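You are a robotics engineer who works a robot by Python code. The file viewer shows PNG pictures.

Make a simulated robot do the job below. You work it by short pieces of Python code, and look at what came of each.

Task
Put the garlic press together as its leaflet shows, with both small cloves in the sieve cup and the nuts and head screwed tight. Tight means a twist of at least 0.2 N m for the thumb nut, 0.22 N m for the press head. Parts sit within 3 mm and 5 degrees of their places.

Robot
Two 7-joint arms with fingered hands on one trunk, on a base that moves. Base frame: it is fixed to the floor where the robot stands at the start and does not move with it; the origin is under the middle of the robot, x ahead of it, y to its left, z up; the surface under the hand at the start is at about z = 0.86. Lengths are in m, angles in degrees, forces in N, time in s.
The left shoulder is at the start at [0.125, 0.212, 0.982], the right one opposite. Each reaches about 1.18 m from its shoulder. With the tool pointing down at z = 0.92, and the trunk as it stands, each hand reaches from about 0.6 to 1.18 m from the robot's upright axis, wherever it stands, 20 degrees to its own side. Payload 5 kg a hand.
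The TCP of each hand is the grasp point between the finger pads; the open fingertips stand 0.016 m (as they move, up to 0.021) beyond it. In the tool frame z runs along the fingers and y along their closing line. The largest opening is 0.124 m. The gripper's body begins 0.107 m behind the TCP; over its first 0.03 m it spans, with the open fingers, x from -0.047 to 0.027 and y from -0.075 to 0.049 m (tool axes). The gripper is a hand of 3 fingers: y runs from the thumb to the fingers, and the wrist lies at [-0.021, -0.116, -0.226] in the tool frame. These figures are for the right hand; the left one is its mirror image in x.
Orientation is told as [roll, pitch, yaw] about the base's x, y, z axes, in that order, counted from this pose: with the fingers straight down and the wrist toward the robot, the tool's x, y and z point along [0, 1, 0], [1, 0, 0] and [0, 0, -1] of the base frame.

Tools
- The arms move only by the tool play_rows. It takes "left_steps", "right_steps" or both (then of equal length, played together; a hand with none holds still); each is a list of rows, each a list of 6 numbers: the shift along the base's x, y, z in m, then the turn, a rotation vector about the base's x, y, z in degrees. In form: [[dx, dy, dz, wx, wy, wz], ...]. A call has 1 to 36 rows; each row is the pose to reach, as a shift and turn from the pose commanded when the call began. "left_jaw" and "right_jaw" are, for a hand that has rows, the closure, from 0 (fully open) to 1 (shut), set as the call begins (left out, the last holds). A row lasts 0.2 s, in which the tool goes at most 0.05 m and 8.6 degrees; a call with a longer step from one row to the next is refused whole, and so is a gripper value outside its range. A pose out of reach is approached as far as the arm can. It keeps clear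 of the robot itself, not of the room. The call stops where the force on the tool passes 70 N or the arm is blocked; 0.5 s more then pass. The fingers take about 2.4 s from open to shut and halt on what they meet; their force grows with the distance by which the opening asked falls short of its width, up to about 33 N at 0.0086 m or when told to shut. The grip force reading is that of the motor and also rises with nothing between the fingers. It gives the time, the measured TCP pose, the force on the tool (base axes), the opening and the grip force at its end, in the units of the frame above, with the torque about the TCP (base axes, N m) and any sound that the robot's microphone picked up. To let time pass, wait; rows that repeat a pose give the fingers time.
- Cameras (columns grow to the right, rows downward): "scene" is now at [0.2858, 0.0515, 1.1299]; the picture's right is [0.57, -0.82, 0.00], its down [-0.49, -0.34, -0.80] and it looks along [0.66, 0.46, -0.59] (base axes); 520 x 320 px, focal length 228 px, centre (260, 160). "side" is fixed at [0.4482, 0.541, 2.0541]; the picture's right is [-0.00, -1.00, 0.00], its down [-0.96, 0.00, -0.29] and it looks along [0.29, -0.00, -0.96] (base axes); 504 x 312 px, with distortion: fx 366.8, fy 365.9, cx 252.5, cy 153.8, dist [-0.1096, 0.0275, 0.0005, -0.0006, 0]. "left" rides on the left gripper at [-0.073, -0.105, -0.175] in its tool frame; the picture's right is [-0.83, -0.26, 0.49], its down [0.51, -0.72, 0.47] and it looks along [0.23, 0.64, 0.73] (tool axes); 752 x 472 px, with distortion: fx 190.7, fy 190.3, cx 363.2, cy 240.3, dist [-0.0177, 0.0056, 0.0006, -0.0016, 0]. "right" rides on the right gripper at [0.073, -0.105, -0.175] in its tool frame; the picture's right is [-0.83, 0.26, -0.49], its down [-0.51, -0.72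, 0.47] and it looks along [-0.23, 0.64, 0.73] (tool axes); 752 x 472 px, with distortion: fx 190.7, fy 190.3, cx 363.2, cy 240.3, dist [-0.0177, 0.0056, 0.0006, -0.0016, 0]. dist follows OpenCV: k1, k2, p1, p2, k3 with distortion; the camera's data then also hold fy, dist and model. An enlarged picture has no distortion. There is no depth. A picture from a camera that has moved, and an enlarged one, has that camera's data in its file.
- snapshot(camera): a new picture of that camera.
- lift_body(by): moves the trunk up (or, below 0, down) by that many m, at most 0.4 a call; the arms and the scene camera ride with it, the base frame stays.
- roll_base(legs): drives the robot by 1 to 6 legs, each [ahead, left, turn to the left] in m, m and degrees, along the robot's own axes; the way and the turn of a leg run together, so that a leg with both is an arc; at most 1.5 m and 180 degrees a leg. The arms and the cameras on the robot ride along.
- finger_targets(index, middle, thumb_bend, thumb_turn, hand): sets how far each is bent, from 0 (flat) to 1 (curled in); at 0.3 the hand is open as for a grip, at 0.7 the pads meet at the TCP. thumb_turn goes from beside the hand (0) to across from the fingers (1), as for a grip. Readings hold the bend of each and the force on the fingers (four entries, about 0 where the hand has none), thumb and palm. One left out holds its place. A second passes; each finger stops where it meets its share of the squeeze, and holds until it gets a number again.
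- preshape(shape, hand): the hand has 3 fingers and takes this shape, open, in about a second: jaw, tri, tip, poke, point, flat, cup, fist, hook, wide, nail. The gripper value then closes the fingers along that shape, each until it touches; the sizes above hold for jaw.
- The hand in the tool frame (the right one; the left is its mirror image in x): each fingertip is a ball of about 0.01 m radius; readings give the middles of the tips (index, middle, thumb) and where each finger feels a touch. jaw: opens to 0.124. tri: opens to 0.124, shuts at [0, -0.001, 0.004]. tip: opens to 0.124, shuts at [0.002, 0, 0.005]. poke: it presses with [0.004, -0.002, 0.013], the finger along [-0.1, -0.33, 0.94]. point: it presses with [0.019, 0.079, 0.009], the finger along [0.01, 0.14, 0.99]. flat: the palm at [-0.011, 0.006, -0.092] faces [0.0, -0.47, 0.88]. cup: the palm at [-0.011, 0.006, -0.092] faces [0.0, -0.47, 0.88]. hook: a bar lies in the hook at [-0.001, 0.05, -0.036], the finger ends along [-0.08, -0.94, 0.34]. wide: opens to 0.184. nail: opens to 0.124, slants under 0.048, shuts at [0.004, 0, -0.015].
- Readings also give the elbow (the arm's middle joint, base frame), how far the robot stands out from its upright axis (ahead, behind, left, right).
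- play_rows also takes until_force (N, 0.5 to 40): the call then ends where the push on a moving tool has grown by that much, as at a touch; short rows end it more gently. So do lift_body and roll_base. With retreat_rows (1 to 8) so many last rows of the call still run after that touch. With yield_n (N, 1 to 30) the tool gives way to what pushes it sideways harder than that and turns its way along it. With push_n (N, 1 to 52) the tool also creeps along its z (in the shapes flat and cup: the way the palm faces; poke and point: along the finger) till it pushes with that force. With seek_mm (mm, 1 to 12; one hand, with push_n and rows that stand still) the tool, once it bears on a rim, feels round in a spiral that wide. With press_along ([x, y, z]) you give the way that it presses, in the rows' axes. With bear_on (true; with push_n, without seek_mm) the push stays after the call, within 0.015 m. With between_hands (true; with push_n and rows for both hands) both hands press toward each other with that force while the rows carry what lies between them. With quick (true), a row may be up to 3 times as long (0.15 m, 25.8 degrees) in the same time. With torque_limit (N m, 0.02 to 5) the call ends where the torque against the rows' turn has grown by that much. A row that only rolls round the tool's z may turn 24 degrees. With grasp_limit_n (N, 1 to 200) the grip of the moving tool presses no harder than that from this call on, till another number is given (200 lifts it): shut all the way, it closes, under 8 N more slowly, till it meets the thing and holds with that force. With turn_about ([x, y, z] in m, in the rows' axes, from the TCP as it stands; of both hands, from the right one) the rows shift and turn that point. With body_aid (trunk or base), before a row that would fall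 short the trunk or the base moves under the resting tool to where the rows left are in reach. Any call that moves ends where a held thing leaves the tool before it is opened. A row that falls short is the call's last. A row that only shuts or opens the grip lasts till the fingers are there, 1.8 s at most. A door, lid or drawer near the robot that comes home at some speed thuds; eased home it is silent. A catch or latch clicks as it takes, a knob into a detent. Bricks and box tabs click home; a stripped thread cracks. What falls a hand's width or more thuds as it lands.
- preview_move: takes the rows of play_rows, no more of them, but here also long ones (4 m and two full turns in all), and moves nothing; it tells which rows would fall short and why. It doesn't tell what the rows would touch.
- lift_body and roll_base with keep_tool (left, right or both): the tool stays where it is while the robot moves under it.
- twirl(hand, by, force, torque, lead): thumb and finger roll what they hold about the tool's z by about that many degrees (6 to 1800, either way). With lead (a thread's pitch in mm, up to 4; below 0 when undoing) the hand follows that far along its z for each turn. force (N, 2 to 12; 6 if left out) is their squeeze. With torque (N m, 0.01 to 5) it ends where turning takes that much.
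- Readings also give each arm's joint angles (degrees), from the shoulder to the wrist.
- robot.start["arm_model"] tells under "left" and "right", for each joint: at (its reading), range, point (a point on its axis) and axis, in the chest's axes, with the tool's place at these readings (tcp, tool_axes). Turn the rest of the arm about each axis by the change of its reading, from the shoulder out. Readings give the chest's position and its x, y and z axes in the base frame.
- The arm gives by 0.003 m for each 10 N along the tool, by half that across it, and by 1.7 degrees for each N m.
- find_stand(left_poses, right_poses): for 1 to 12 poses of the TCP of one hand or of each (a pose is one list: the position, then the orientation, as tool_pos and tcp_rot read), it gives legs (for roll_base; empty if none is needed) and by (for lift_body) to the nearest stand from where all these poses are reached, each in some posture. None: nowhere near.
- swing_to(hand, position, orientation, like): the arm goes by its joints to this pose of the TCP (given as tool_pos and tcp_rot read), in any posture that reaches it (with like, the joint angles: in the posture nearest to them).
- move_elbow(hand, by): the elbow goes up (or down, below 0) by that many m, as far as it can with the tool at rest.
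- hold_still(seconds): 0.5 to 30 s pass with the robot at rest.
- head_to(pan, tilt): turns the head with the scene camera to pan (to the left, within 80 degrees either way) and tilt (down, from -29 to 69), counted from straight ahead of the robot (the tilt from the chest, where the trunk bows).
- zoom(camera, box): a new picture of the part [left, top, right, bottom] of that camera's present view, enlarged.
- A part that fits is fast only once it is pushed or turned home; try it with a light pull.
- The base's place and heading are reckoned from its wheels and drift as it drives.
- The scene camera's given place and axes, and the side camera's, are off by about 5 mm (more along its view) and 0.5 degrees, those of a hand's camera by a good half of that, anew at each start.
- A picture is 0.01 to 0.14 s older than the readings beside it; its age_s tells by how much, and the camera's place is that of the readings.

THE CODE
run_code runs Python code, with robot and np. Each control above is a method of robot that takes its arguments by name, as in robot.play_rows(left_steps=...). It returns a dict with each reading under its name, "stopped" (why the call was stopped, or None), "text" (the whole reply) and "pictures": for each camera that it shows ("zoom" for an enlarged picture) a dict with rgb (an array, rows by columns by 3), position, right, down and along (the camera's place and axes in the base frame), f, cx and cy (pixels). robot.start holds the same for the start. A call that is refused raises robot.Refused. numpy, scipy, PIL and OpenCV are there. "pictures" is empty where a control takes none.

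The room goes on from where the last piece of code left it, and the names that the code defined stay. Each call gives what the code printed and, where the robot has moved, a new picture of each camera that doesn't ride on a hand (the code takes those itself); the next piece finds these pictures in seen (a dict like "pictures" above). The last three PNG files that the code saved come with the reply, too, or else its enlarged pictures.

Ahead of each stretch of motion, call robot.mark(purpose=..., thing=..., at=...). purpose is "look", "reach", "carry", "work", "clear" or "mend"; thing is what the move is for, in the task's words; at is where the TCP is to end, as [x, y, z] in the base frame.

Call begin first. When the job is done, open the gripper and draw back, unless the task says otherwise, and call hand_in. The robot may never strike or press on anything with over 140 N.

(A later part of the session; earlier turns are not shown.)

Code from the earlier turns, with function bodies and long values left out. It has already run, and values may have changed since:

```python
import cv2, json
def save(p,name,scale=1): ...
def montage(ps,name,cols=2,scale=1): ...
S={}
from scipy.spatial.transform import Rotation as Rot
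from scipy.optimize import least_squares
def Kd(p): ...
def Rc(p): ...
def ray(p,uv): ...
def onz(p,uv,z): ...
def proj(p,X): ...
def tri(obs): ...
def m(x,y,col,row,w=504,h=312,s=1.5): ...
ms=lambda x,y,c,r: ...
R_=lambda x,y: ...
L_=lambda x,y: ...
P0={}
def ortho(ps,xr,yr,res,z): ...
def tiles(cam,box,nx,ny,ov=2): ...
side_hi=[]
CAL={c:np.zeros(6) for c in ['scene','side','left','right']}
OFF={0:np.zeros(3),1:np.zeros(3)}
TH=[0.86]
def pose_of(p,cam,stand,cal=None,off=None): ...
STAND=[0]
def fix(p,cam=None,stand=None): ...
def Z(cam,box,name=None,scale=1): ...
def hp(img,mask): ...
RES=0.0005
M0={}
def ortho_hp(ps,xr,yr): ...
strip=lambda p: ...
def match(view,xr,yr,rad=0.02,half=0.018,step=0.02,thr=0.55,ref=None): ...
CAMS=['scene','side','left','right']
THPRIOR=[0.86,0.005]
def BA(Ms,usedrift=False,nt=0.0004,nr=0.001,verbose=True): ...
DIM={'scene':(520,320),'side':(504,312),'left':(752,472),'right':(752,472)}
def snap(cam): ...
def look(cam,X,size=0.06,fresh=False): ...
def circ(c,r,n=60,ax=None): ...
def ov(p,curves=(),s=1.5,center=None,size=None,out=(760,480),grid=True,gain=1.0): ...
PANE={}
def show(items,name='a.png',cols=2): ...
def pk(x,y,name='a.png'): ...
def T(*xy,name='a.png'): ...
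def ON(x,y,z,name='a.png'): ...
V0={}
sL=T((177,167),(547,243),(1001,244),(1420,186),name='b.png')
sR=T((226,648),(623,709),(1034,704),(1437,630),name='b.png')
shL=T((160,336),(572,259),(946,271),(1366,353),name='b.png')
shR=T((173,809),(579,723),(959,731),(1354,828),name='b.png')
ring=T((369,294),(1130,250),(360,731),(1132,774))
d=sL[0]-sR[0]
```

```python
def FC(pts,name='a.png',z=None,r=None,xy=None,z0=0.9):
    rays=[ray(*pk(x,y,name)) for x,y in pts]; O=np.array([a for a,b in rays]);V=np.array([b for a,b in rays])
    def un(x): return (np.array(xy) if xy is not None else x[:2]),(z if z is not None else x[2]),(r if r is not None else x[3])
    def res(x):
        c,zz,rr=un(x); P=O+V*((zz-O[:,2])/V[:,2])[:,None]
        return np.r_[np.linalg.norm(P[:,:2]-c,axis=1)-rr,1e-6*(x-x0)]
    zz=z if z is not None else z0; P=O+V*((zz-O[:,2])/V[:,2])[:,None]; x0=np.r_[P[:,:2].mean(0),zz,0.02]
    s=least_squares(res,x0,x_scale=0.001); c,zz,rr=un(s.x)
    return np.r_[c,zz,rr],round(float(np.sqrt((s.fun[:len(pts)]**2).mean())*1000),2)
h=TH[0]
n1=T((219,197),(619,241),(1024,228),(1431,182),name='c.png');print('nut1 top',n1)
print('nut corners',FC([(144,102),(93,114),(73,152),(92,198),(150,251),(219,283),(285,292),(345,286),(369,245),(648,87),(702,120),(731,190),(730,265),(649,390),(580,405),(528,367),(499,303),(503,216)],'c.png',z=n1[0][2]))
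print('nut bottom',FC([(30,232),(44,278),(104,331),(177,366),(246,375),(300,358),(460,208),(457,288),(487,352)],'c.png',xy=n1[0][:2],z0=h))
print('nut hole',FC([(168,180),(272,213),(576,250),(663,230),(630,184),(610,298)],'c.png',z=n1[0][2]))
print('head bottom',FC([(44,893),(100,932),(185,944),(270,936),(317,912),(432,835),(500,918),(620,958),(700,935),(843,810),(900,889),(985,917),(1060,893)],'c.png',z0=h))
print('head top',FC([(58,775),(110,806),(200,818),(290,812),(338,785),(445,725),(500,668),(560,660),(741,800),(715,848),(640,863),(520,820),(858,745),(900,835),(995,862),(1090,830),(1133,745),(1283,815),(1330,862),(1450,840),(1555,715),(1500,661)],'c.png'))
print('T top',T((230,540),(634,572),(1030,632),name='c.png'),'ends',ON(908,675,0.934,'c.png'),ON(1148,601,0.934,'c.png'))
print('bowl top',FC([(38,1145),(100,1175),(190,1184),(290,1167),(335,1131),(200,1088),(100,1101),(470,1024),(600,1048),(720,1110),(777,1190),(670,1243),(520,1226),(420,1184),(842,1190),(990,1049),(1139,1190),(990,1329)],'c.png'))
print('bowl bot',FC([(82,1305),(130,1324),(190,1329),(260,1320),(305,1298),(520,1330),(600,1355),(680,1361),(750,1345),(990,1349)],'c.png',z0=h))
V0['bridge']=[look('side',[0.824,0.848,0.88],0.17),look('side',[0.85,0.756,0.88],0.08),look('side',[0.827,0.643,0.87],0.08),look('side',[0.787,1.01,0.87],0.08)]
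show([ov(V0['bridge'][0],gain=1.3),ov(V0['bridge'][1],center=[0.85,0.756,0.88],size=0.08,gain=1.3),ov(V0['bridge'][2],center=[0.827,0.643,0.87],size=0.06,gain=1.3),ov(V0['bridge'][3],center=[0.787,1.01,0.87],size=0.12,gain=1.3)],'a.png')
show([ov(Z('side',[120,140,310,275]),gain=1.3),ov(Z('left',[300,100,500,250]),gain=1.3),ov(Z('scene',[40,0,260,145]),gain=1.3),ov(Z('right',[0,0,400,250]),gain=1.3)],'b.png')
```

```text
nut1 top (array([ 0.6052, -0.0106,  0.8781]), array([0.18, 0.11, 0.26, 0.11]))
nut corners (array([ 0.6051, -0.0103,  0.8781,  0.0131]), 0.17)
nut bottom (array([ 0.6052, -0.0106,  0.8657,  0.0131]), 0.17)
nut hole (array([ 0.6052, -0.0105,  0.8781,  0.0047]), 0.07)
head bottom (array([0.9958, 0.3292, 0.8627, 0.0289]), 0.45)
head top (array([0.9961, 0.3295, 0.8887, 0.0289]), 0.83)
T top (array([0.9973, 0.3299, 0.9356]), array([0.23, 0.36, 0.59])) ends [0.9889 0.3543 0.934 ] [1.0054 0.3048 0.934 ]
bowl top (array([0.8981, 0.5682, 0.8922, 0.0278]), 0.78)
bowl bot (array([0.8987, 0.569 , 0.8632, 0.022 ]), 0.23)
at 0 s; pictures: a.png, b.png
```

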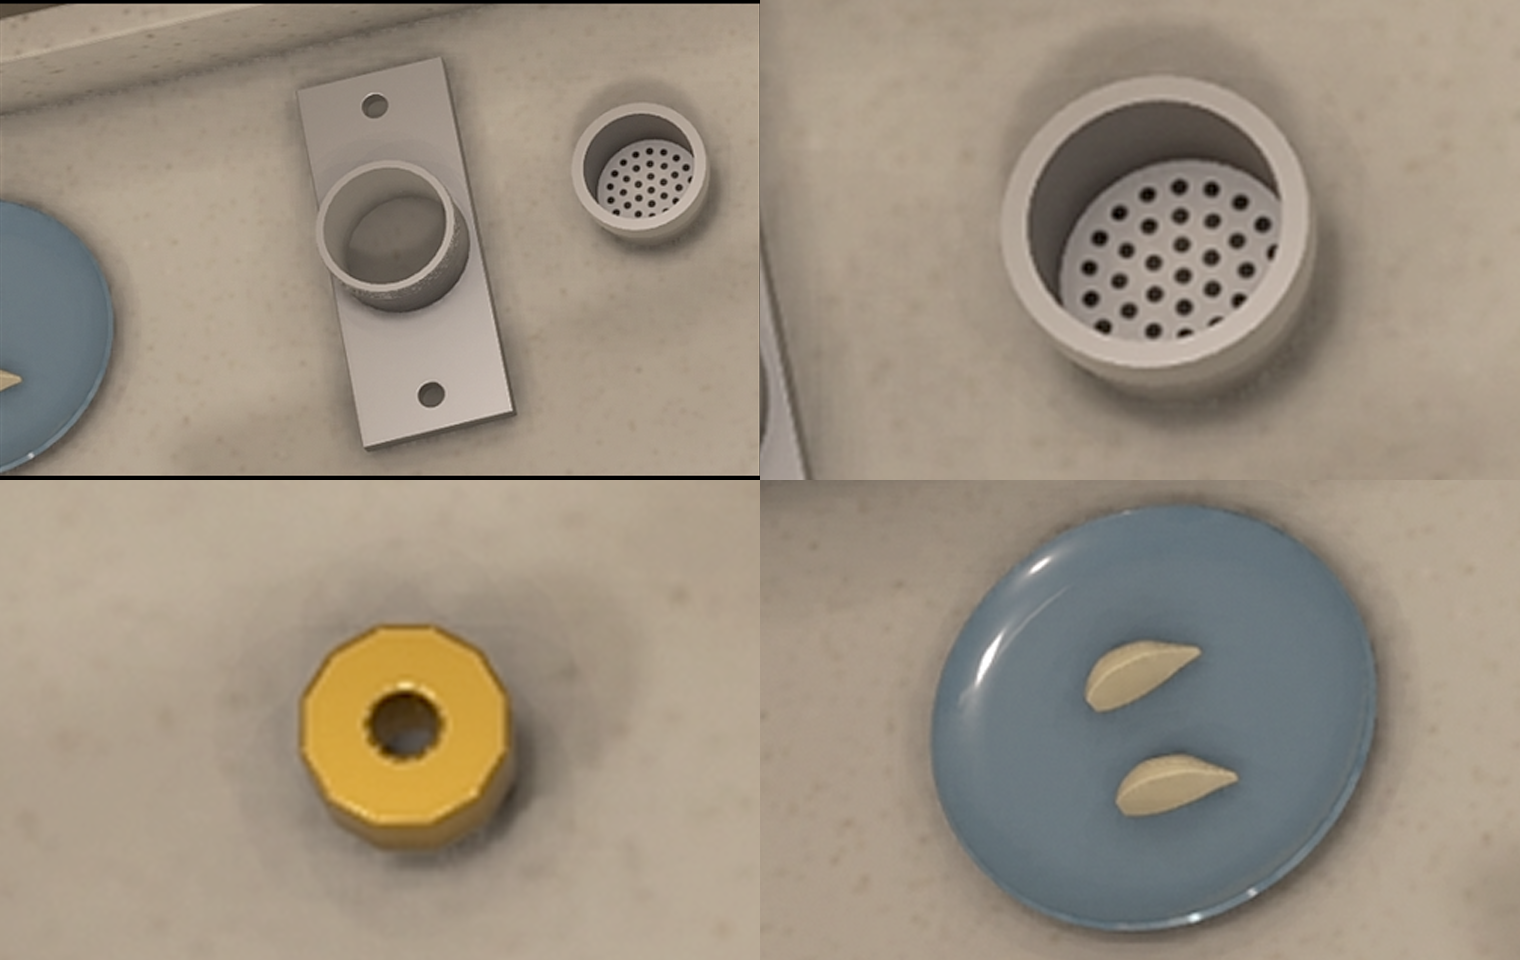

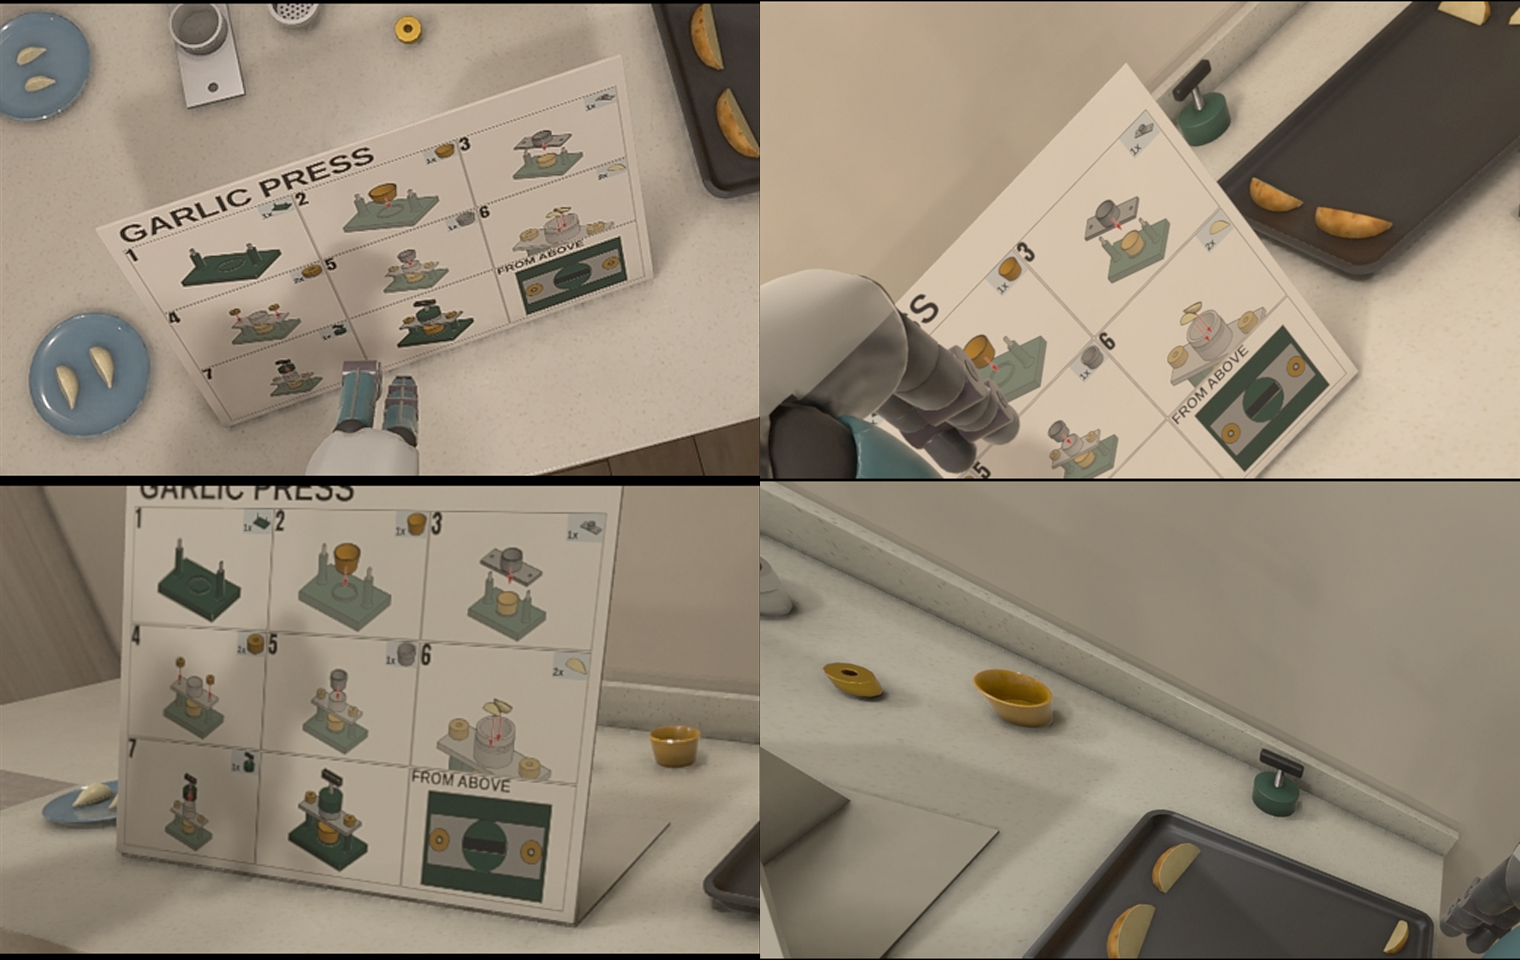

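```python
b='b.png'
LTR=T((621,57),(1127,63),name=b);LBR=T((653,279),(1358,374),(573,921),name=b);LBL=T((224,427),(117,851),name=b)
LTL=ON(96,227,LTR[0][2],b);print(LTR,LBR,LBL,LTL)
print('foot',T((670,822),(998,831),name=b))
print('splash foot',ON(760,523,h,b),ON(1100,690,h,b),ON(1446,857,h,b))
print('splash top',tri([pk(1452,838,b),(fix(S['scene']),(416,80))]), 'back',ON(1459,832,0.90,b))
for zz in (0.8683,):
    H1=ON(374,105,zz);H2=ON(431,394,zz);print(H1,H2,np.linalg.norm(H1-H2),np.degrees(np.arctan2(*(H1-H2)[1::-1])),[ON(*u,zz) for u in [(297,90),(441,57),(514,410),(364,446)]])
bc=(H1+H2)/2
print('barrel',FC([(316,228),(385,160),(455,225),(385,292),(336,275),(436,178)],xy=bc[:2]),FC([(324,228),(385,168),(447,225),(385,284)],xy=bc[:2]))
print('hole',np.linalg.norm(ON(417,394,zz)-ON(445,394,zz)))
print('sieve floor',ON(1183,276,h+0.002))
sv=ON(1183,276,h+0.002)
print('sieve',FC([(1002,225),(1157,75),(1310,215),(1155,367)],xy=sv[:2]),FC([(1028,222),(1157,100),(1283,215),(1155,341)],xy=sv[:2]))
print('nut2',ON(405,724,0.8781))
print('cloves',[ON(*u,h+0.009) for u in [(1092,700),(1201,651),(1121,805),(1238,777)]],FC([(932,730),(1170,505),(1377,690),(1130,931)],z=h+0.01))

AM=robot.start['arm_model']
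def FK(side,q):
    a=AM[side]; R=np.eye(3);t=np.zeros(3);pts=[]
    for i in range(7):
        ax=np.array(a['axis'][i]);ax/=np.linalg.norm(ax);p=np.array(a['point'][i])
        pts.append(R@p+t)
        Ri=Rot.from_rotvec(ax*np.radians(q[i]-a['at'][i])).as_matrix()
        t=R@(p-Ri@p)+t;R=R@Ri
    return R@np.array(a['tcp'])+t,R@np.array(a['tool_axes']).T,np.array(pts)
for s in AM:
    print(s,FK(s,np.zeros(7)))
```

```text
(array([0.7219, 0.4519, 1.1255]), array([0.54, 0.54])) (array([0.5808, 0.4043, 0.8683]), array([0.57, 1.58, 2.02])) (array([0.4479, 0.7982, 0.8677]), array([0.39, 0.39])) [0.5906 0.8459 1.1255]
foot (array([0.7613, 0.4636, 0.8659]), array([0.03, 0.03]))
splash foot [0.9354 0.8436 0.8623] [0.9958 0.5691 0.8623] [1.1146 0.065  0.8623]
splash top (array([1.0956, 0.0763, 0.9174]), array([0.0039, 0.0039])) back [1.1469 0.0694 0.9   ]
[0.8825 0.8595 0.8683] [0.7666 0.8296 0.8683] 0.11964339540427683 14.464121253262068 [array([0.8887, 0.8898, 0.8683]), array([0.9023, 0.8349, 0.8683]), array([0.7604, 0.798 , 0.8683]), array([0.7465, 0.8534, 0.8683])]
barrel (array([0.8246, 0.8446, 0.8953, 0.0259]), 0.19) (array([0.8246, 0.8446, 0.8951, 0.0229]), 0.15)
hole 0.010559656140634886
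sieve floor [0.8489 0.7513 0.8643]
sieve (array([0.8489, 0.7513, 0.8929, 0.0254]), 0.18) (array([0.8489, 0.7513, 0.8931, 0.021 ]), 0.13)
nut2 [0.8239 0.6392 0.8781]
cloves [array([0.7918, 1.022 , 0.8713]), array([0.8046, 0.9961, 0.8713]), array([0.7647, 1.0118, 0.8713]), array([0.7719, 0.9835, 0.8713])] (array([0.7876, 1.0055, 0.8723, 0.0553]), 0.03)
left (array([-0.0233,  0.1902, -1.1698]), array([[-0.0001,  0.7986, -0.6018],
       [ 1.    ,  0.0001, -0.0001],
       [-0.0001, -0.6018, -0.7986]]), array([[ 0.02  ,  0.1279,  0.    ],
       [ 0.02  ,  0.2117,  0.    ],
       [ 0.02  ,  0.2117, -0.1436],
       [ 0.0558,  0.2116, -0.4784],
       [ 0.0199,  0.2116, -0.6197],
       [ 0.0199,  0.2116, -0.92  ],
       [ 0.02  ,  0.2116, -0.975 ]]))
right (array([-0.0232, -0.1905, -1.1698]), array([[-0.    ,  0.7986, -0.602 ],
       [ 1.    , -0.0001, -0.0002],
       [-0.0001, -0.602 , -0.7986]]), array([[ 0.02  , -0.128 ,  0.    ],
       [ 0.02  , -0.2117,  0.    ],
       [ 0.02  , -0.2117, -0.1435],
       [ 0.0559, -0.2117, -0.4784],
       [ 0.0201, -0.2118, -0.6197],
       [ 0.02  , -0.2119, -0.92  ],
       [ 0.02  , -0.2119, -0.975 ]]))
at 0 s; pictures: none, as the robot has not moved
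```

```python
R0=np.array([[0,1,0],[1,0,0],[0,0,-1.]]).T
def Rtool(rpy): return Rot.from_euler('xyz',rpy,degrees=True).as_matrix()@R0
def rpy_of(R): return Rot.from_matrix(R@R0.T).as_euler('xyz',degrees=True)
ZERO={}
for s in AM:
    a=AM[s];R=np.eye(3);axs=[]
    for i in range(7):
        ax=np.array(a['axis'][i]);ax/=np.linalg.norm(ax);axs.append(R@ax);R=R@Rot.from_rotvec(ax*np.radians(-a['at'][i])).as_matrix()
    t,Rt,pts=FK(s,np.zeros(7)); ZERO[s]=dict(ax=np.round(axs),t=t,R=Rt,pts=pts); print(s,np.round(axs).astype(int).tolist())
def rv(a,ang): return Rot.from_rotvec(np.array(a)*ang).as_matrix()
def IK(side,pos,R,chest,sw):
    """sw: elbow swivel, 0 = out to the side, + = up. chest=(p,Rch). returns list of joint sets and elbow, wrist (world)"""
    z=ZERO[side];cp,cR=chest; p=cR.T@(np.array(pos)-cp);Rr=cR.T@R
    Sx=z['pts'][1];E0=z['pts'][3];W0=z['pts'][5]
    W=p+Rr@z['R'].T@(W0-z['t']); d=np.linalg.norm(W-Sx);l1=np.linalg.norm(E0-Sx);l2=np.linalg.norm(W0-E0)
    if d>l1+l2-0.002: return [],None,None
    u=(W-Sx)/d;a=(l1*l1-l2*l2+d*d)/(2*d);r=np.sqrt(max(l1*l1-a*a,0))
    up=cR.T@np.array([0,0,1.]);e2=up-u*(up@u);e2/=np.linalg.norm(e2);e1=np.cross(e2,u)*(1 if side=='left' else -1)
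    E=Sx+a*u+r*(np.cos(np.radians(sw))*e1+np.sin(np.radians(sw))*e2)
    g0=np.arccos((E0-Sx)@(W0-E0)/l1/l2);g=np.arccos(np.clip((E-Sx)@(W-E)/l1/l2,-1,1));q4=g+g0
    W1=E0+rv(z['ax'][3],q4)@(W0-E0)
    fr=lambda a,b:(lambda x,y:np.c_[x,y,np.cross(x,y)])(a/np.linalg.norm(a),np.cross(a,b)/np.linalg.norm(np.cross(a,b)))
    R3=fr(E-Sx,W-E)@fr(E0-Sx,W1-E0).T
    def dec(Rm,axs):
        seq=''.join('XYZ'[int(np.abs(a).argmax())] for a in axs);sg=np.array([a.sum() for a in axs]);e=Rot.from_matrix(Rm).as_euler(seq,degrees=True)
        e2=np.array([e[0]+180,-e[1] if seq[0]==seq[2] else 180-e[1],e[2]+180])
        return [((x*sg+180)%360-180) for x in (e,e2)]
    R7=(R3@rv(z['ax'][3],q4)).T@Rr@z['R'].T
    rng=np.array(AM[side]['range']);out=[]
    for a in dec(R3,z['ax'][:3]):
        for b in dec(R7,z['ax'][4:]):
            q=np.r_[a,np.degrees(q4),b]; mg=min((q-rng[:,0]).min(),(rng[:,1]-q).min())
            if mg>0: out.append((mg,q))
    return out,cR@E+cp,cR@W+cp
def chest_of(r): return np.array(r['chest position']),np.array(r['chest axes']).T
r=robot.start;ch=chest_of(r)
for sw in (0,5,10): print(IK('left',r['left_tool_pos'],Rtool([0,1,0]),ch,sw))
print(robot.preview_move(right_steps=[[0,0,0.04,0,0,0]]))
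```

```text
left [[0, -1, 0], [1, 0, 0], [0, 0, 1], [0, -1, 0], [0, 0, 1], [0, -1, 0], [0, 0, 1]]
right [[0, -1, 0], [-1, 0, 0], [0, 0, -1], [0, -1, 0], [0, 0, -1], [0, -1, 0], [0, 0, -1]]
([(np.float64(13.242470980231815), array([ 93.5626, 133.7575, -26.7512, 105.5686, 129.8995, -76.1495,  -6.2755]))], array([-0.1075,  0.5683,  1.2016]), array([0.2882, 0.6431, 1.3862]))
([(np.float64(9.842705147767276), array([ 91.0806, 137.1573, -28.2217, 105.5686, 133.4855, -73.0706,  -9.118 ])), (np.float64(1.117991914471645), array([ 91.0806, 137.1573, -28.2217, 105.5686, -46.5145,  73.0706, 170.882 ]))], array([-0.1133,  0.5493,  1.2241]), array([0.2882, 0.6431, 1.3862]))
([(np.float64(6.491365010006405), array([ 88.611 , 140.5086, -29.8077, 105.5686, 137.2918, -70.1748, -12.209 ])), (np.float64(4.208972017602321), array([ 88.611 , 140.5086, -29.8077, 105.5686, -42.7082,  70.1748, 167.791 ]))], array([-0.1166,  0.5296,  1.2465]), array([0.2882, 0.6431, 1.3862]))
{'stopped': None, 'text': 'every row is in reach\nright fingertips at the last pose, as now bent (base frame): [[0.76, 0.084, 1.122], [0.761, 0.059, 1.121], [0.617, 0.075, 1.124]]', 'every row is in reach': '', 'right fingertips at the last pose, as now bent (base frame)': [[0.76, 0.084, 1.122], [0.761, 0.059, 1.121], [0.617, 0.075, 1.124]], 'pictures': {}}
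at 0 s; pictures: scene, side
```

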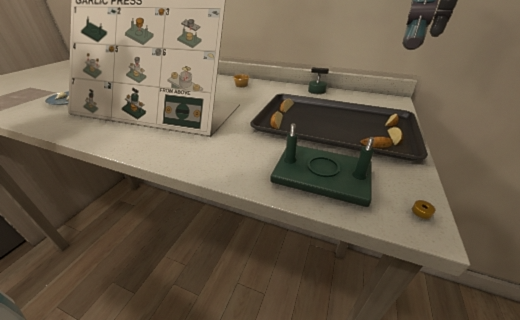

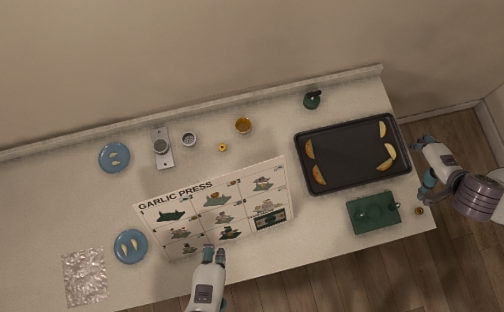

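```python
YT=13.0; nT=np.array([np.cos(np.radians(YT)),np.sin(np.radians(YT)),0]);tT=np.array([-nT[1],nT[0],0])
LEAF0=np.array([[0.7219,0.4519,1.1255],[0.5906,0.8459,1.1255],[0.4479,0.7982,0.865],[0.5808,0.4043,0.865]])
def W0(X):
    X=np.array(X,float);o=OFF[0];c0=np.array([0.6,0.4,0]);return (X-c0)@rv([0,0,1],o[2]).T+c0+np.array([o[0],o[1],0])
def leafpts():
    L=W0(LEAF0);a,b=np.meshgrid(np.linspace(0,1,42),np.linspace(0,1,30));a=a.ravel()[:,None];b=b.ravel()[:,None]
    return (L[0]*(1-a)+L[1]*a)*(1-b)+(L[3]*(1-a)+L[2]*a)*b
LP=leafpts()
def segd(P,a,b):
    d=b-a;s=np.clip((P-a)@d/(d@d+1e-12),0,1);return np.linalg.norm(P-a-s[:,None]*d,axis=1).min()
def caps(side,pos,R,Sx,E,W,open_=0.05):
    mx=1 if side=='right' else -1; tl=lambda v:np.array(pos)+R@(np.array(v)*[mx,1,1])
    return dict(upper=(Sx,E,0.07),fore=(E,W,0.058),hand=(W,tl([-0.01,-0.03,-0.11]),0.05),cam=(tl([0.073,-0.105,-0.175]),tl([0.075,-0.12,-0.19]),0.03),
      fing=(tl([-0.004,0.03,-0.09]),tl([-0.004,open_+0.01,-0.01]),0.028),thumb=(tl([0,-0.04,-0.09]),tl([0,-open_-0.01,-0.005]),0.02))
def clear(side,pos,R,Sx,E,W,open_=0.05):
    out={}
    for k,(a,b,r) in caps(side,pos,R,Sx,E,W,open_).items():
        out['leaf_'+k]=segd(LP,a,b)-r; out['wall_'+k]=1.12-max(a@nT,b@nT)-r
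    k=min(out,key=out.get); return out[k],k
def scan(side,pos,yaw,ch,pitch=0):
    R=Rtool([0,pitch,yaw]);Sx=ch[1]@ZERO[side]['pts'][1]+ch[0];s=''
    for sw in range(-75,61,15):
        o,E,W=IK(side,pos,R,ch,sw)
        if not o: s+='   .';continue
        c=min(segd(LP,a,b)-r for a,b,r in caps(side,pos,R,Sx,E,W).values()); s+='%4d'%(c*100)
    return s+('  d=%.2f'%np.linalg.norm(W-Sx) if W is not None else '')
jobs=[('right','bowl',[0.898,0.568,0.885],90),('right','nut2',[0.824,0.639,0.875],100),('right','sieve',[0.849,0.751,0.888],100),('right','head',[0.996,0.329,0.885],100),('right','nut1',[0.605,-0.01,0.875],13),
('right','press',[0.602,0.144,0.90],13),('right','pressHi',[0.602,0.144,1.0],13),('right','pressHi',[0.602,0.144,1.0],100),('right','pressHi',[0.602,0.144,1.0],-60),('right','bridge',[0.825,0.845,0.888],104),('right','clove',[0.79,1.0,0.875],100),
('left','bridge',[0.825,0.845,0.888],-76),('left','sieve',[0.849,0.751,0.888],-76),('left','clove',[0.79,1.0,0.875],20),('left','press',[0.602,0.144,0.96],13),('left','press',[0.602,0.144,0.96],-60),('left','hold',[0.56,0.19,0.89],-60)]
for n0,t0,hd in [(0.26,0.30,13),(0.26,0.52,13)]:
    ch=(nT*n0+tT*t0+[0,0,1.37],rv([0,0,1],np.radians(hd)))
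    print(n0,t0,hd,ch[0],'\n',' '*18+''.join('%4d'%s for s in range(-75,61,15)))
    for s,n,pos,yaw in jobs: print('%-6s%-8s%5d'%(s,n,yaw),scan(s,pos,yaw,ch))
```

```text
0.26 0.3 13 [0.1859 0.3508 1.37  ] 
                    -75 -60 -45 -30 -15   0  15  30  45  60
right bowl       90    5   7   8   8   8   8   8   8   8   .  d=0.78
right nut2      100    0   1   2   3   4   4   5   5   5   .  d=0.77
right sieve     100   -5  -4  -2  -1   0   2   4   6   7   .  d=0.84
right head      100   23  26  28  29  29  29  29  29  29   .  d=0.83
right nut1       13   38  38  38  38  38  38   .  38  38  38  d=0.42
right press      13    .   .   .   .   .   .   .   .   .   .  d=0.35
right pressHi    13    .   .   .   .   .   .   .   .   .   .  d=0.29
right pressHi   100    .   .  19  19  19  19  19  19  19  19  d=0.43
right pressHi   -60    .   .   .   .   .   .   .   .   .   .  d=0.32
right bridge    104   -5  -5  -4  -2   0   1   3   4   5   .  d=0.89
right clove     100    .   .   .   .   .   .   .   .   .   .
left  bridge    -76   -4  -1   1   3   5   6   8   9  10   .  d=0.81
left  sieve     -76   -5  -5  -3  -2   0   2   5   7   9   .  d=0.79
left  clove      20    1   4   6   7   7   8   8   8   .   .  d=0.72
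left  press      13    .   .   .   .   2   8  16  22   .   .  d=0.57
left  press     -60   12   6   2   0   0   7  13  15  18  19  d=0.54
left  hold      -60   14   9   4   1   0   3   9  12  14  15  d=0.51
0.26 0.52 13 [0.1364 0.5652 1.37  ] 
                    -75 -60 -45 -30 -15   0  15  30  45  60
right bowl       90    0   2   4   6   7   8   8   8   8   .  d=0.77
right nut2      100   -5  -3  -1   0   0   1   2   4   5   .  d=0.73
right sieve     100   -5  -5  -5  -4  -2   1   4   6   8   .  d=0.78
right head      100   13  16  18  20  21  22  22  22  22   .  d=0.89
right nut1       13   35  38  38  38  38  38  38  38  38  38  d=0.58
right press      13   23  23  23  23  23  23  23  23  23  23  d=0.46
right pressHi    13   24  24  24  24  24  24  24  24  24  24  d=0.42
right pressHi   100    .   .  19  19  19  19  19  19  19  19  d=0.57
right pressHi   -60    .   .   .  18  18  18  18  18  18  18  d=0.38
right bridge    104   -5  -5  -5  -5  -2   1   5   7   9   .  d=0.81
right clove     100   -5  -5  -5  -4  -1   1   4   6   7   .  d=0.86
left  bridge    -76    4   7   9  11  12  13  14  14  14   .  d=0.78
left  sieve     -76   -1   1   3   5   7   8  10  11  12   .  d=0.78
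left  clove      20    7   8   9   9  10  10  10  10   .   .  d=0.66
left  press      13    .   .   .   .   .   .   .   .   .   .  d=0.76
left  press     -60    .   7   4   3   4   9  14   .   .   .  d=0.72
left  hold      -60   12   7   3   1   1   5  11   .   .   .  d=0.68
at 0 s; pictures: none, as the robot has not moved
```

```python
def rep(r,side='right'):
    global LAST
    LAST=r
    ks=['stopped','time']+[side+'_'+k for k in ['tool_pos','tcp_rot','contact_force','moment','grip_width','grasp_force','joint angles','elbow']]+['chest position']
    print(' | '.join('%s %s'%(k.replace(side+'_',''),r.get(k)) for k in ks))
    extra=[l for l in r['text'].split('\n') if not l.startswith(('left_','right_','time','trunk travel','robot x','stands out','chest','head pan'))]
    if extra: print('   >>',extra)
    return r
robot.mark(purpose='reach',thing='bowl behind the leaflet',at=[0.689,0.075,1.46])
r=robot.lift_body(by=0.38,keep_tool='left'); LAST=r; print(r['text'])
```

```text
time: 6.4
left_tool_pos: [0.4027, 0.6222, 1.1574]
left_tcp_rot: [0.0, 0.1, 0.0]
left_contact_force: [0.6, 0.8, 1.2]
left_moment: [-0.02, 0.0, -0.01]
left_grip_width: 0.1238
left_grasp_force: 0.0
left_shape: jaw
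left_bend: [0.3, 0.3, 0.3, 0.97]
left_finger forces: [0.0, 0.0, 0.1, 0.0, 0.0, 0.0]
left_fingertips: [[-0.0083, 0.0711, 0.0042], [0.0157, 0.0705, 0.0055], [-0.0002, -0.0721, 0.0025]]
left_joint angles: [-48.5, 62.8, 71.6, 121.9, 79.5, -69.9, 6.2]
left_elbow: [-0.1425, 0.6549, 1.2594]
right_tool_pos: [0.6907, 0.0751, 1.4634]
right_tcp_rot: [-0.3, -0.1, 0.1]
right_contact_force: [-0.1, -0.8, 0.1]
right_moment: [0.0, 0.0, 0.0]
right_grip_width: 0.1238
right_grasp_force: 0.1
right_shape: jaw
right_bend: [0.3, 0.3, 0.3, 0.97]
right_finger forces: [0.0, 0.0, 0.0, 0.0, 0.1, 0.0]
right_fingertips: [[0.0087, 0.0707, 0.0033], [-0.0148, 0.0716, 0.0048], [-0.0002, -0.0727, 0.0022]]
right_joint angles: [104.7, 13.7, -56.6, 90.5, 57.0, -112.0, 60.9]
right_elbow: [0.48, -0.2983, 1.4358]
trunk travel left (down, up): [-0.555, 0.008]
robot x, y, heading: [0.0029, 0.0007, -0.1]
stands out: [0.786, 0.26, 0.744, 0.385]
chest position: [-0.0065, -0.0002, 1.3732]
chest axes: [[0.9873, 0.0, -0.1587], [0.0001, 1.0, 0.0001], [0.1587, -0.0001, 0.9873]]
head pan, tilt: [34.9, 36.5]
at 6 s; pictures: scene, side
```

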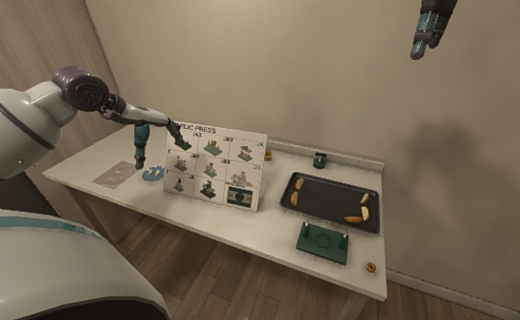

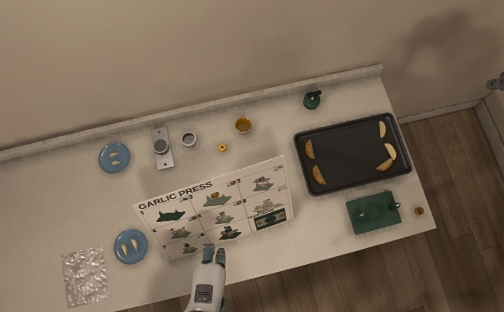

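```python
for c in CAMS: snap(c)
print(strip(S['scene']))
montage([S['left'],S['right']],'a.png',1,1.3)
def calview(cam,xr,yr,nx=2,ny=2,rad=0.006,name=None,pad=0):
    p=fix(snap(cam)); g=np.array([[x,y,TH[0]] for x in np.linspace(*xr,12) for y in np.linspace(*yr,12)])
    g=g[((g-p['position'])@p['along']>0.05)&(g@nT>0.5)&(g@nT<1.11)&(g@tT>-0.2)]
    W,H=DIM[cam]; uv=proj(p,g); uv=uv[(uv[:,0]>-30)&(uv[:,0]<W+30)&(uv[:,1]>-30)&(uv[:,1]<H+30)]
    box=[max(0,uv[:,0].min()-5),max(0,uv[:,1].min()-5),min(W,uv[:,0].max()+5),min(H,uv[:,1].max()+5)]
    v=tiles(cam,box,nx,ny); M=match(v,xr,yr,rad=rad); M['name']=name; M['view']=v;M['xr']=xr;M['yr']=yr
    o=M['raw']
    if len(o): print(name,cam,len(o),'mean shift mm',((o[:,2:4]-o[:,:2]).mean(0)*1000).round(2))
    else: print(name,cam,'no match')
    return M
MS=list(M0.values())
MS.append(calview('scene',(0.4,1.1),(-0.08,0.9),3,3,name='up'))
MS.append(calview('right',(0.4,1.1),(-0.08,1.0),2,3,name='up'))
BA(MS)
ch0=chest_of(LAST)
def stand_chest(n0,t0,hd): 
    Q=rv([0,0,1],np.radians(hd)); return (nT*n0+tT*t0+Q@(ch0[0]-[0.003,0,0]),Q@ch0[1])
jobs=[j for j in jobs if j[0]=='right' or j[1]=='hold']
for n0,t0,hd in [(0.25,0.52,13),(0.25,0.52,25)]:
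    ch=stand_chest(n0,t0,hd)
    print(n0,t0,hd,ch[0],'\n',' '*18+''.join('%4d'%s for s in range(-75,61,15)))
    for s,n,pos,yaw in jobs: print('%-6s%-8s%5d'%(s,n,yaw),scan(s,pos,yaw,ch))
```

```text
{'position': array([0.1155, 0.0514, 1.5523]), 'right': array([ 0.5716, -0.8206, -0.0002]), 'down': array([-0.4878, -0.3396, -0.8042]), 'along': array([ 0.6598,  0.4598, -0.5943]), 'f': 228.3, 'cx': 260.0, 'cy': 160.0, 'age_s': 0.039, 'cam': 'scene', 'stand': 0}
up scene 347 mean shift mm [-1.35 -1.4 ]
up right 393 mean shift mm [-0.97  0.42]
scene [-0.5  3.4 -0.4] [-0.07 -0.52 -0.17] sd [1.7 1.5 2. ] [0.04 0.1  0.08]
side [ 1.5 -2.9 -1.5] [-0.09  0.05 -0.01] sd [1.5 1.7 2. ] [0.01 0.03 0.11]
left [-1.1  0.8  0.7] [-0.05 -0.14  0.4 ] sd [1.5 1.5 2. ] [0.08 0.08 0.1 ]
right [ 0.7  0.1 -0.9] [ 0.06 -0.07 -0.02] sd [1.5 1.6 2. ] [0.07 0.07 0.09]
off [ 0. -0. -0.] h 0.8592 0.0018
  None scene 279 rms mm 0.1 [-0.13  0.04  0.05] [0.003 0.003 0.006]
  None right 300 rms mm 0.12 [-0.41 -0.2   0.12] [-0.031 -0.038  0.004]
  None left 218 rms mm 0.08 [-0.    0.04 -0.  ] [ 0.021  0.003 -0.011]
  up scene 347 rms mm 0.09 [ 0.11 -0.05 -0.07] [-0.001  0.     0.004]
  up right 393 rms mm 0.12 [ 0.41  0.18 -0.11] [0.034 0.037 0.001]
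0.25 0.52 13 [0.1174 0.5606 1.3732] 
                    -75 -60 -45 -30 -15   0  15  30  45  60
right bowl       90    0   2   4   5   6   7   8   8   8   .  d=0.79
right nut2      100   -5  -3  -1   0   0   1   2   3   4   .  d=0.75
right sieve     100   -5  -5  -5  -5  -2   0   3   6   8   .  d=0.80
right head      100   13  15  17  18  19  20  20  20  20   .  d=0.90
right nut1       13   36  38  38  38  38  38  38  38  38  38  d=0.59
right press      13   23  23  23  23  23  23  23  23  23  23  d=0.47
right pressHi    13   24  24  24  24  24  24  24  24  24  24  d=0.43
right pressHi   100    .   .  19  19  19  19  19  19  19  19  d=0.58
right pressHi   -60    .   .   .  18  18  18  18  18  18  18  d=0.39
right bridge    104   -5  -5  -5  -5  -2   1   4   6   8   .  d=0.83
right clove     100   -5  -5  -5  -4  -1   0   3   4   6   .  d=0.88
left  hold      -60   13   8   5   3   3   6  11   .   .   .  d=0.69
0.25 0.52 25 [0.1181 0.5587 1.3732] 
                    -75 -60 -45 -30 -15   0  15  30  45  60
right bowl       90    0   2   5   6   7   8   8   8   8   8  d=0.74
right nut2      100   -5  -3   0   0   1   2   3   4   5   .  d=0.71
right sieve     100   -5  -5  -5  -3  -1   1   4   7   9   .  d=0.76
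right head      100   12  16  19  21  22  23  24  24  24   .  d=0.87
right nut1       13   34  38  38  38  38  38  38  38  38  38  d=0.58
right press      13   23  23  23  23  23  23  23  23  23  23  d=0.46
right pressHi    13   24  24  24  24  24  24  24  24  24  24  d=0.41
right pressHi   100    .   .  19  19  19  19  19  19  19  19  d=0.56
right pressHi   -60   18   .   .  18  18  18  18  18  18  18  d=0.36
right bridge    104   -5  -5  -5  -5  -2   1   5   8  10   .  d=0.79
right clove     100   -5  -5  -5  -5  -1   2   5   7   9   .  d=0.84
left  hold      -60   14  11   8   6   6   .   .   .   .   .  d=0.71
at 6 s; pictures: a.png
```

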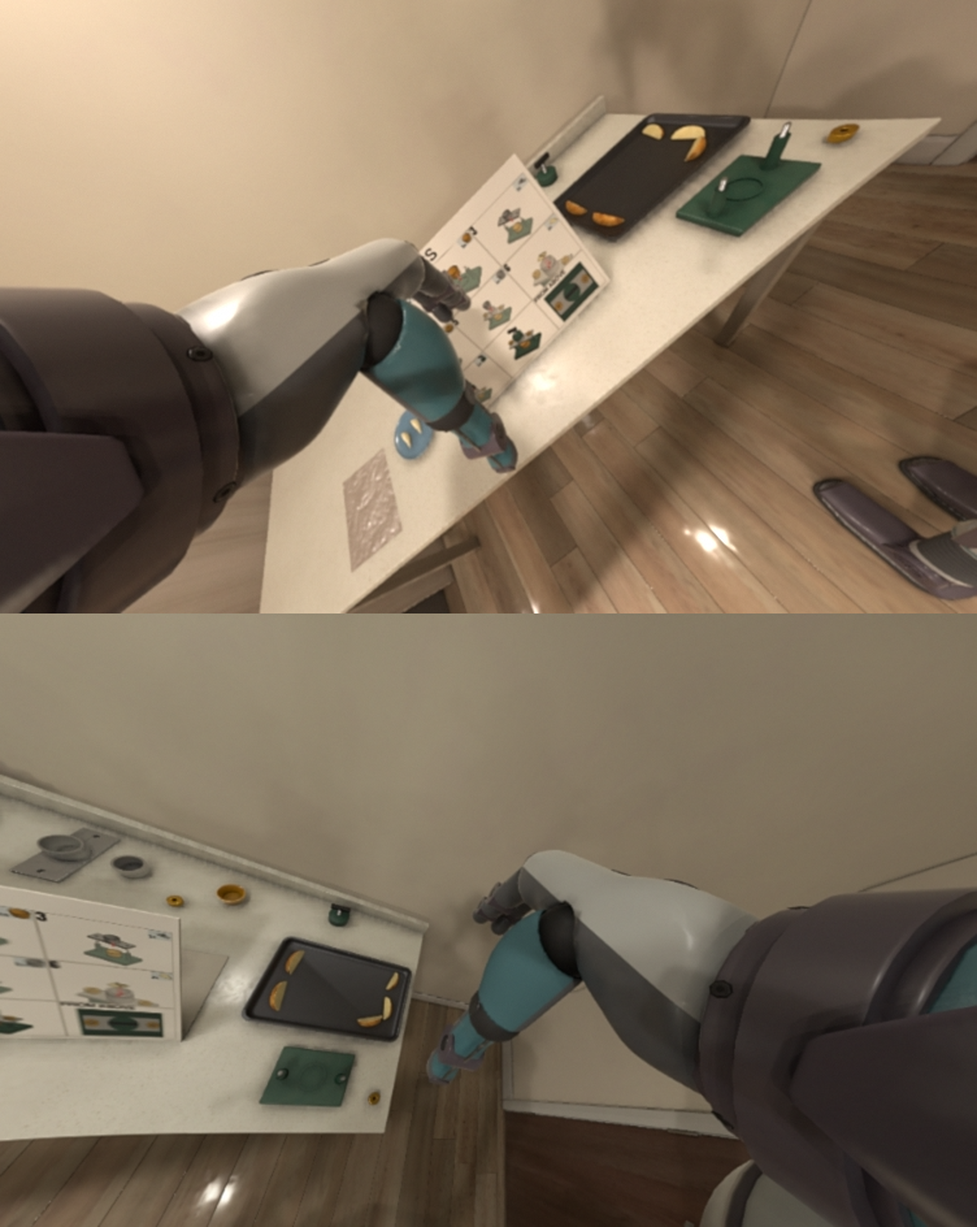

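```python
tgt=(nT*0.27+tT*0.52)[:2]-np.array([0.003,0.001]); th=np.radians(18)
R2=lambda a:np.array([[np.cos(a),-np.sin(a)],[np.sin(a),np.cos(a)]])
d1=0.4*tgt; l1=R2(-th/2)@d1/np.sinc(th/2/np.pi); l2=R2(-th)@(tgt-d1)
legs=[[round(l1[0],3),round(l1[1],3),18.0],[round(l2[0],3),round(l2[1],3),0.0]]; print(legs)
robot.mark(purpose='reach',thing='bowl behind the leaflet',at=[0.78,0.85,1.46])
r=robot.roll_base(legs=[[float(a) for a in l] for l in legs]); LAST=r; print(r['text']); STAND[0]=1
```

```text
[[np.float64(0.092), np.float64(0.216), 18.0], [np.float64(0.187), np.float64(0.297), 0.0]]
time: 12.3
left_tool_pos: [0.3244, 1.281, 1.1584]
left_tcp_rot: [0.0, 0.0, 18.2]
left_contact_force: [-1.0, 0.3, -0.2]
left_moment: [-0.03, -0.02, 0.0]
left_grip_width: 0.1238
left_grasp_force: 0.0
left_shape: jaw
left_bend: [0.3, 0.3, 0.3, 0.97]
left_finger forces: [0.0, 0.0, 0.0, 0.0, 0.0, 0.0]
left_fingertips: [[-0.0083, 0.0711, 0.0042], [0.0157, 0.0705, 0.0055], [-0.0002, -0.0721, 0.0025]]
left_joint angles: [-48.5, 62.8, 71.7, 121.9, 79.5, -70.0, 6.2]
left_elbow: [-0.1997, 1.1397, 1.2617]
right_tool_pos: [0.7691, 0.8521, 1.4653]
right_tcp_rot: [0.0, -0.3, 18.0]
right_contact_force: [0.4, -0.1, -0.3]
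right_moment: [-0.05, -0.02, 0.03]
right_grip_width: 0.1238
right_grasp_force: 0.0
right_shape: jaw
right_bend: [0.3, 0.3, 0.3, 0.97]
right_finger forces: [0.0, 0.1, 0.0, 0.0, 0.0, 0.1]
right_fingertips: [[0.0087, 0.0707, 0.0033], [-0.0148, 0.0716, 0.0048], [-0.0002, -0.0727, 0.0022]]
right_joint angles: [104.6, 13.7, -56.4, 90.7, 57.0, -111.9, 61.1]
right_elbow: [0.6831, 0.4311, 1.4351]
trunk travel left (down, up): [-0.554, 0.01]
robot x, y, heading: [0.136, 0.5672, 18.0]
stands out: [0.785, 0.26, 0.745, 0.385]
chest position: [0.1306, 0.5607, 1.3746]
chest axes: [[0.9381, 0.308, -0.1587], [-0.312, 0.9501, -0.0003], [0.1507, 0.0498, 0.9873]]
head pan, tilt: [34.9, 36.5]
at 12 s; pictures: scene, side
```

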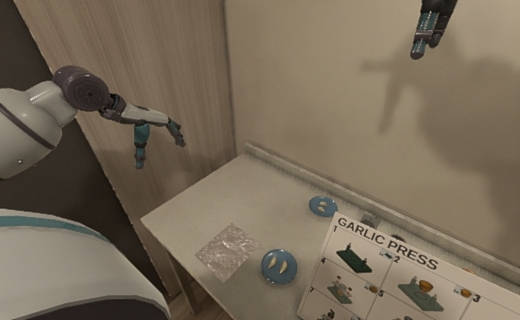

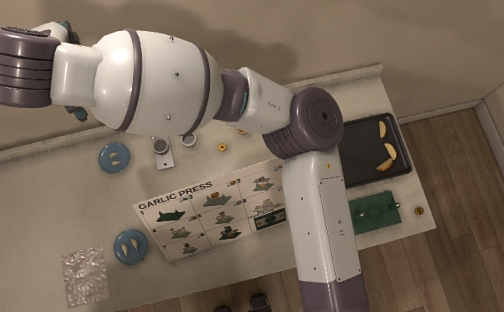

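```python
for c in CAMS: snap(c)
montage([S['left'],S['right']],'a.png',1,1.3)
MS.append(calview('left',(0.3,1.0),(0.5,1.25),2,3,rad=0.035,name='st1'))
MS.append(calview('right',(0.35,1.1),(0.2,1.2),2,3,rad=0.035,name='st1'))
MS.append(calview('scene',(0.3,1.0),(0.6,1.3),3,2,rad=0.035,name='st1'))
BA(MS,usedrift=True)
```

```text
st1 left 418 mean shift mm [-0.71 16.33]
st1 right 425 mean shift mm [ 1.31 14.15]
st1 scene 368 mean shift mm [-1.57 13.61]
scene [-0.8  3.6 -0.5] [-0.07 -0.49 -0.16] sd [1.7 1.5 1.9] [0.03 0.09 0.07]
side [ 2.2 -2.5 -1.6] [-0.06  0.03  0.02] sd [1.5 1.6 2. ] [0.01 0.03 0.1 ]
left [-1.6  0.5  0.9] [-0.06 -0.16  0.44] sd [1.5 1.5 2. ] [0.07 0.06 0.09]
right [ 0.7  0.3 -0.7] [ 0.07 -0.02 -0.01] sd [1.5 1.5 2. ] [0.06 0.06 0.08]
off [-0.0024 -0.0146 -0.004 ] h 0.8592 0.0018
  None scene 279 rms mm 0.1 [0.18 0.13 0.1 ] [ 0.012  0.006 -0.007]
  None right 300 rms mm 0.12 [-0.44 -0.13  0.31] [-0.008 -0.029 -0.005]
  None left 218 rms mm 0.08 [-0.27 -0.25 -0.19] [-0.016 -0.016 -0.025]
  up scene 347 rms mm 0.09 [ 0.31  0.1  -0.06] [ 0.009 -0.001 -0.006]
  up right 393 rms mm 0.12 [0.2  0.16 0.11] [ 0.061  0.043 -0.005]
  st1 left 418 rms mm 0.1 [0.17 0.37 0.19] [0.031 0.031 0.013]
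  st1 right 425 rms mm 0.1 [ 0.24  0.02 -0.41] [-0.043 -0.032  0.013]
  st1 scene 368 rms mm 0.07 [-0.41 -0.39 -0.07] [-0.017 -0.007  0.023]
at 12 s; pictures: a.png
```

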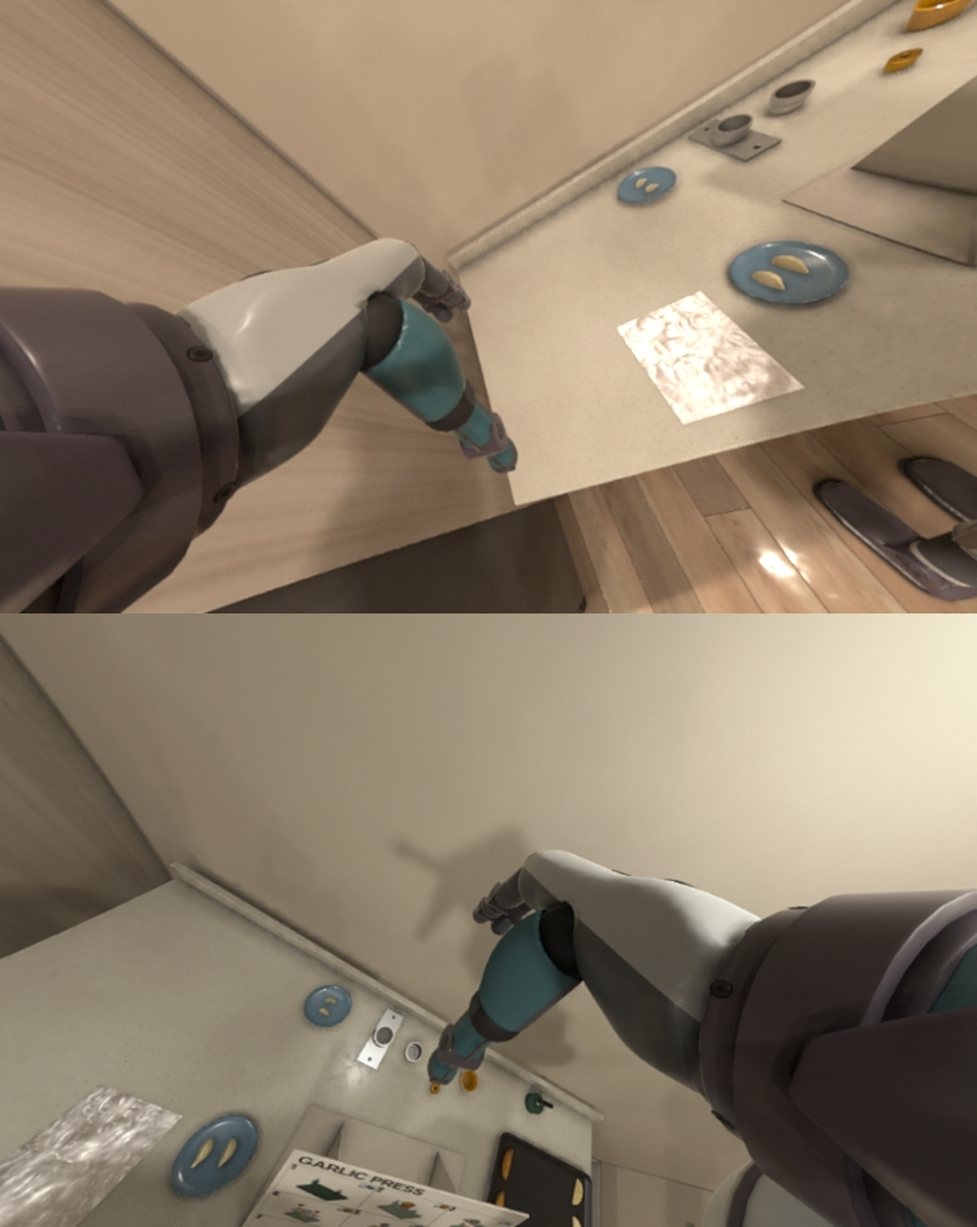

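```python
SIDE0=strip(side_hi[0])
def tomap(X,cal=None,off=None,h=None):
    R,t=pose_of(SIDE0,'side',0,cal,off); return ((np.array(X,float)-t)@R)/(t[2]-(h or TH[0]))
def frommap(Y):
    R,t=pose_of(SIDE0,'side',0); return (np.array(Y)*(t[2]-TH[0]))@R.T+t
oldcal={'side':np.r_[np.array([2.8,-1.5,3.8])/1000,np.radians([-0.1,0.05,-0.03])]}
old=lambda X:tomap(X,oldcal,{0:np.zeros(3)},0.8623)
MAP={k:old(v) for k,v in dict(sL=[0.5881,0.2025,0.9537],sR=[0.6164,0.0868,0.9537],ring=[0.6022,0.1446,0.8855],nut1=[0.6052,-0.0105,0.8781],head=[0.996,0.3293,0.8623],bowl=[0.8985,0.5687,0.8922],nut2=[0.8239,0.6392,0.8781],sieve=[0.8489,0.7513,0.893],bridge=[0.8246,0.8446,0.8953],c1=[0.798,1.009,0.871],c2=[0.768,0.998,0.871]).items()}
LEAFM=old(LEAF0)
G=lambda k:frommap(MAP[k])
def W0(X): return frommap(old(X))
LP=leafpts()
for k in MAP: print(k,G(k),G(k)[2]-TH[0])
V1={}
V1['bridge']=[look('left',G('bridge')-[0,0,0.015],0.17),look('right',G('bridge'),0.17)]
V1['sieve']=[look('left',G('sieve')-[0,0,0.015],0.07),look('right',G('sieve'),0.07)]
V1['cl']=[look('left',(G('c1')+G('c2'))/2,0.07),look('right',(G('c1')+G('c2'))/2,0.07),look('scene',(G('c1')+G('c2'))/2,0.07),V0['bridge'][3]]
g=G('bridge');s=G('sieve')
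show([ov(p,[circ(g,0.026)],center=g-[0,0,0.015],size=0.12,gain=1.2) for p in V1['bridge']]+[ov(p,[circ(s,0.0255)],center=s-[0,0,0.015],size=0.08,gain=1.2) for p in V1['sieve']],'a.png')
show([ov(p,center=(G('c1')+G('c2'))/2,size=0.075,gain=1.2) for p in V1['cl']],'b.png')
```

```text
sL [0.5859 0.1868 0.9512] 0.0919636901508799
sR [0.6139 0.0701 0.9511] 0.09191556147529412
ring [0.5999 0.1284 0.8825] 0.023247699812182776
nut1 [ 0.6022 -0.0278  0.8749] 0.015702266605864046
head [0.9974 0.3126 0.8595] 0.00030332784698561266
bowl [0.9003 0.5542 0.8897] 0.030487845798833235
nut2 [0.8256 0.6255 0.8755] 0.016270260946634862
sieve [0.8513 0.7383 0.8906] 0.03136568086146585
bridge [0.8272 0.8324 0.8929] 0.03371991302428545
c1 [0.8012 0.9981 0.8685] 0.00932378145689039
c2 [0.771  0.9872 0.8685] 0.009293430596303609
at 12 s; pictures: a.png, b.png
```

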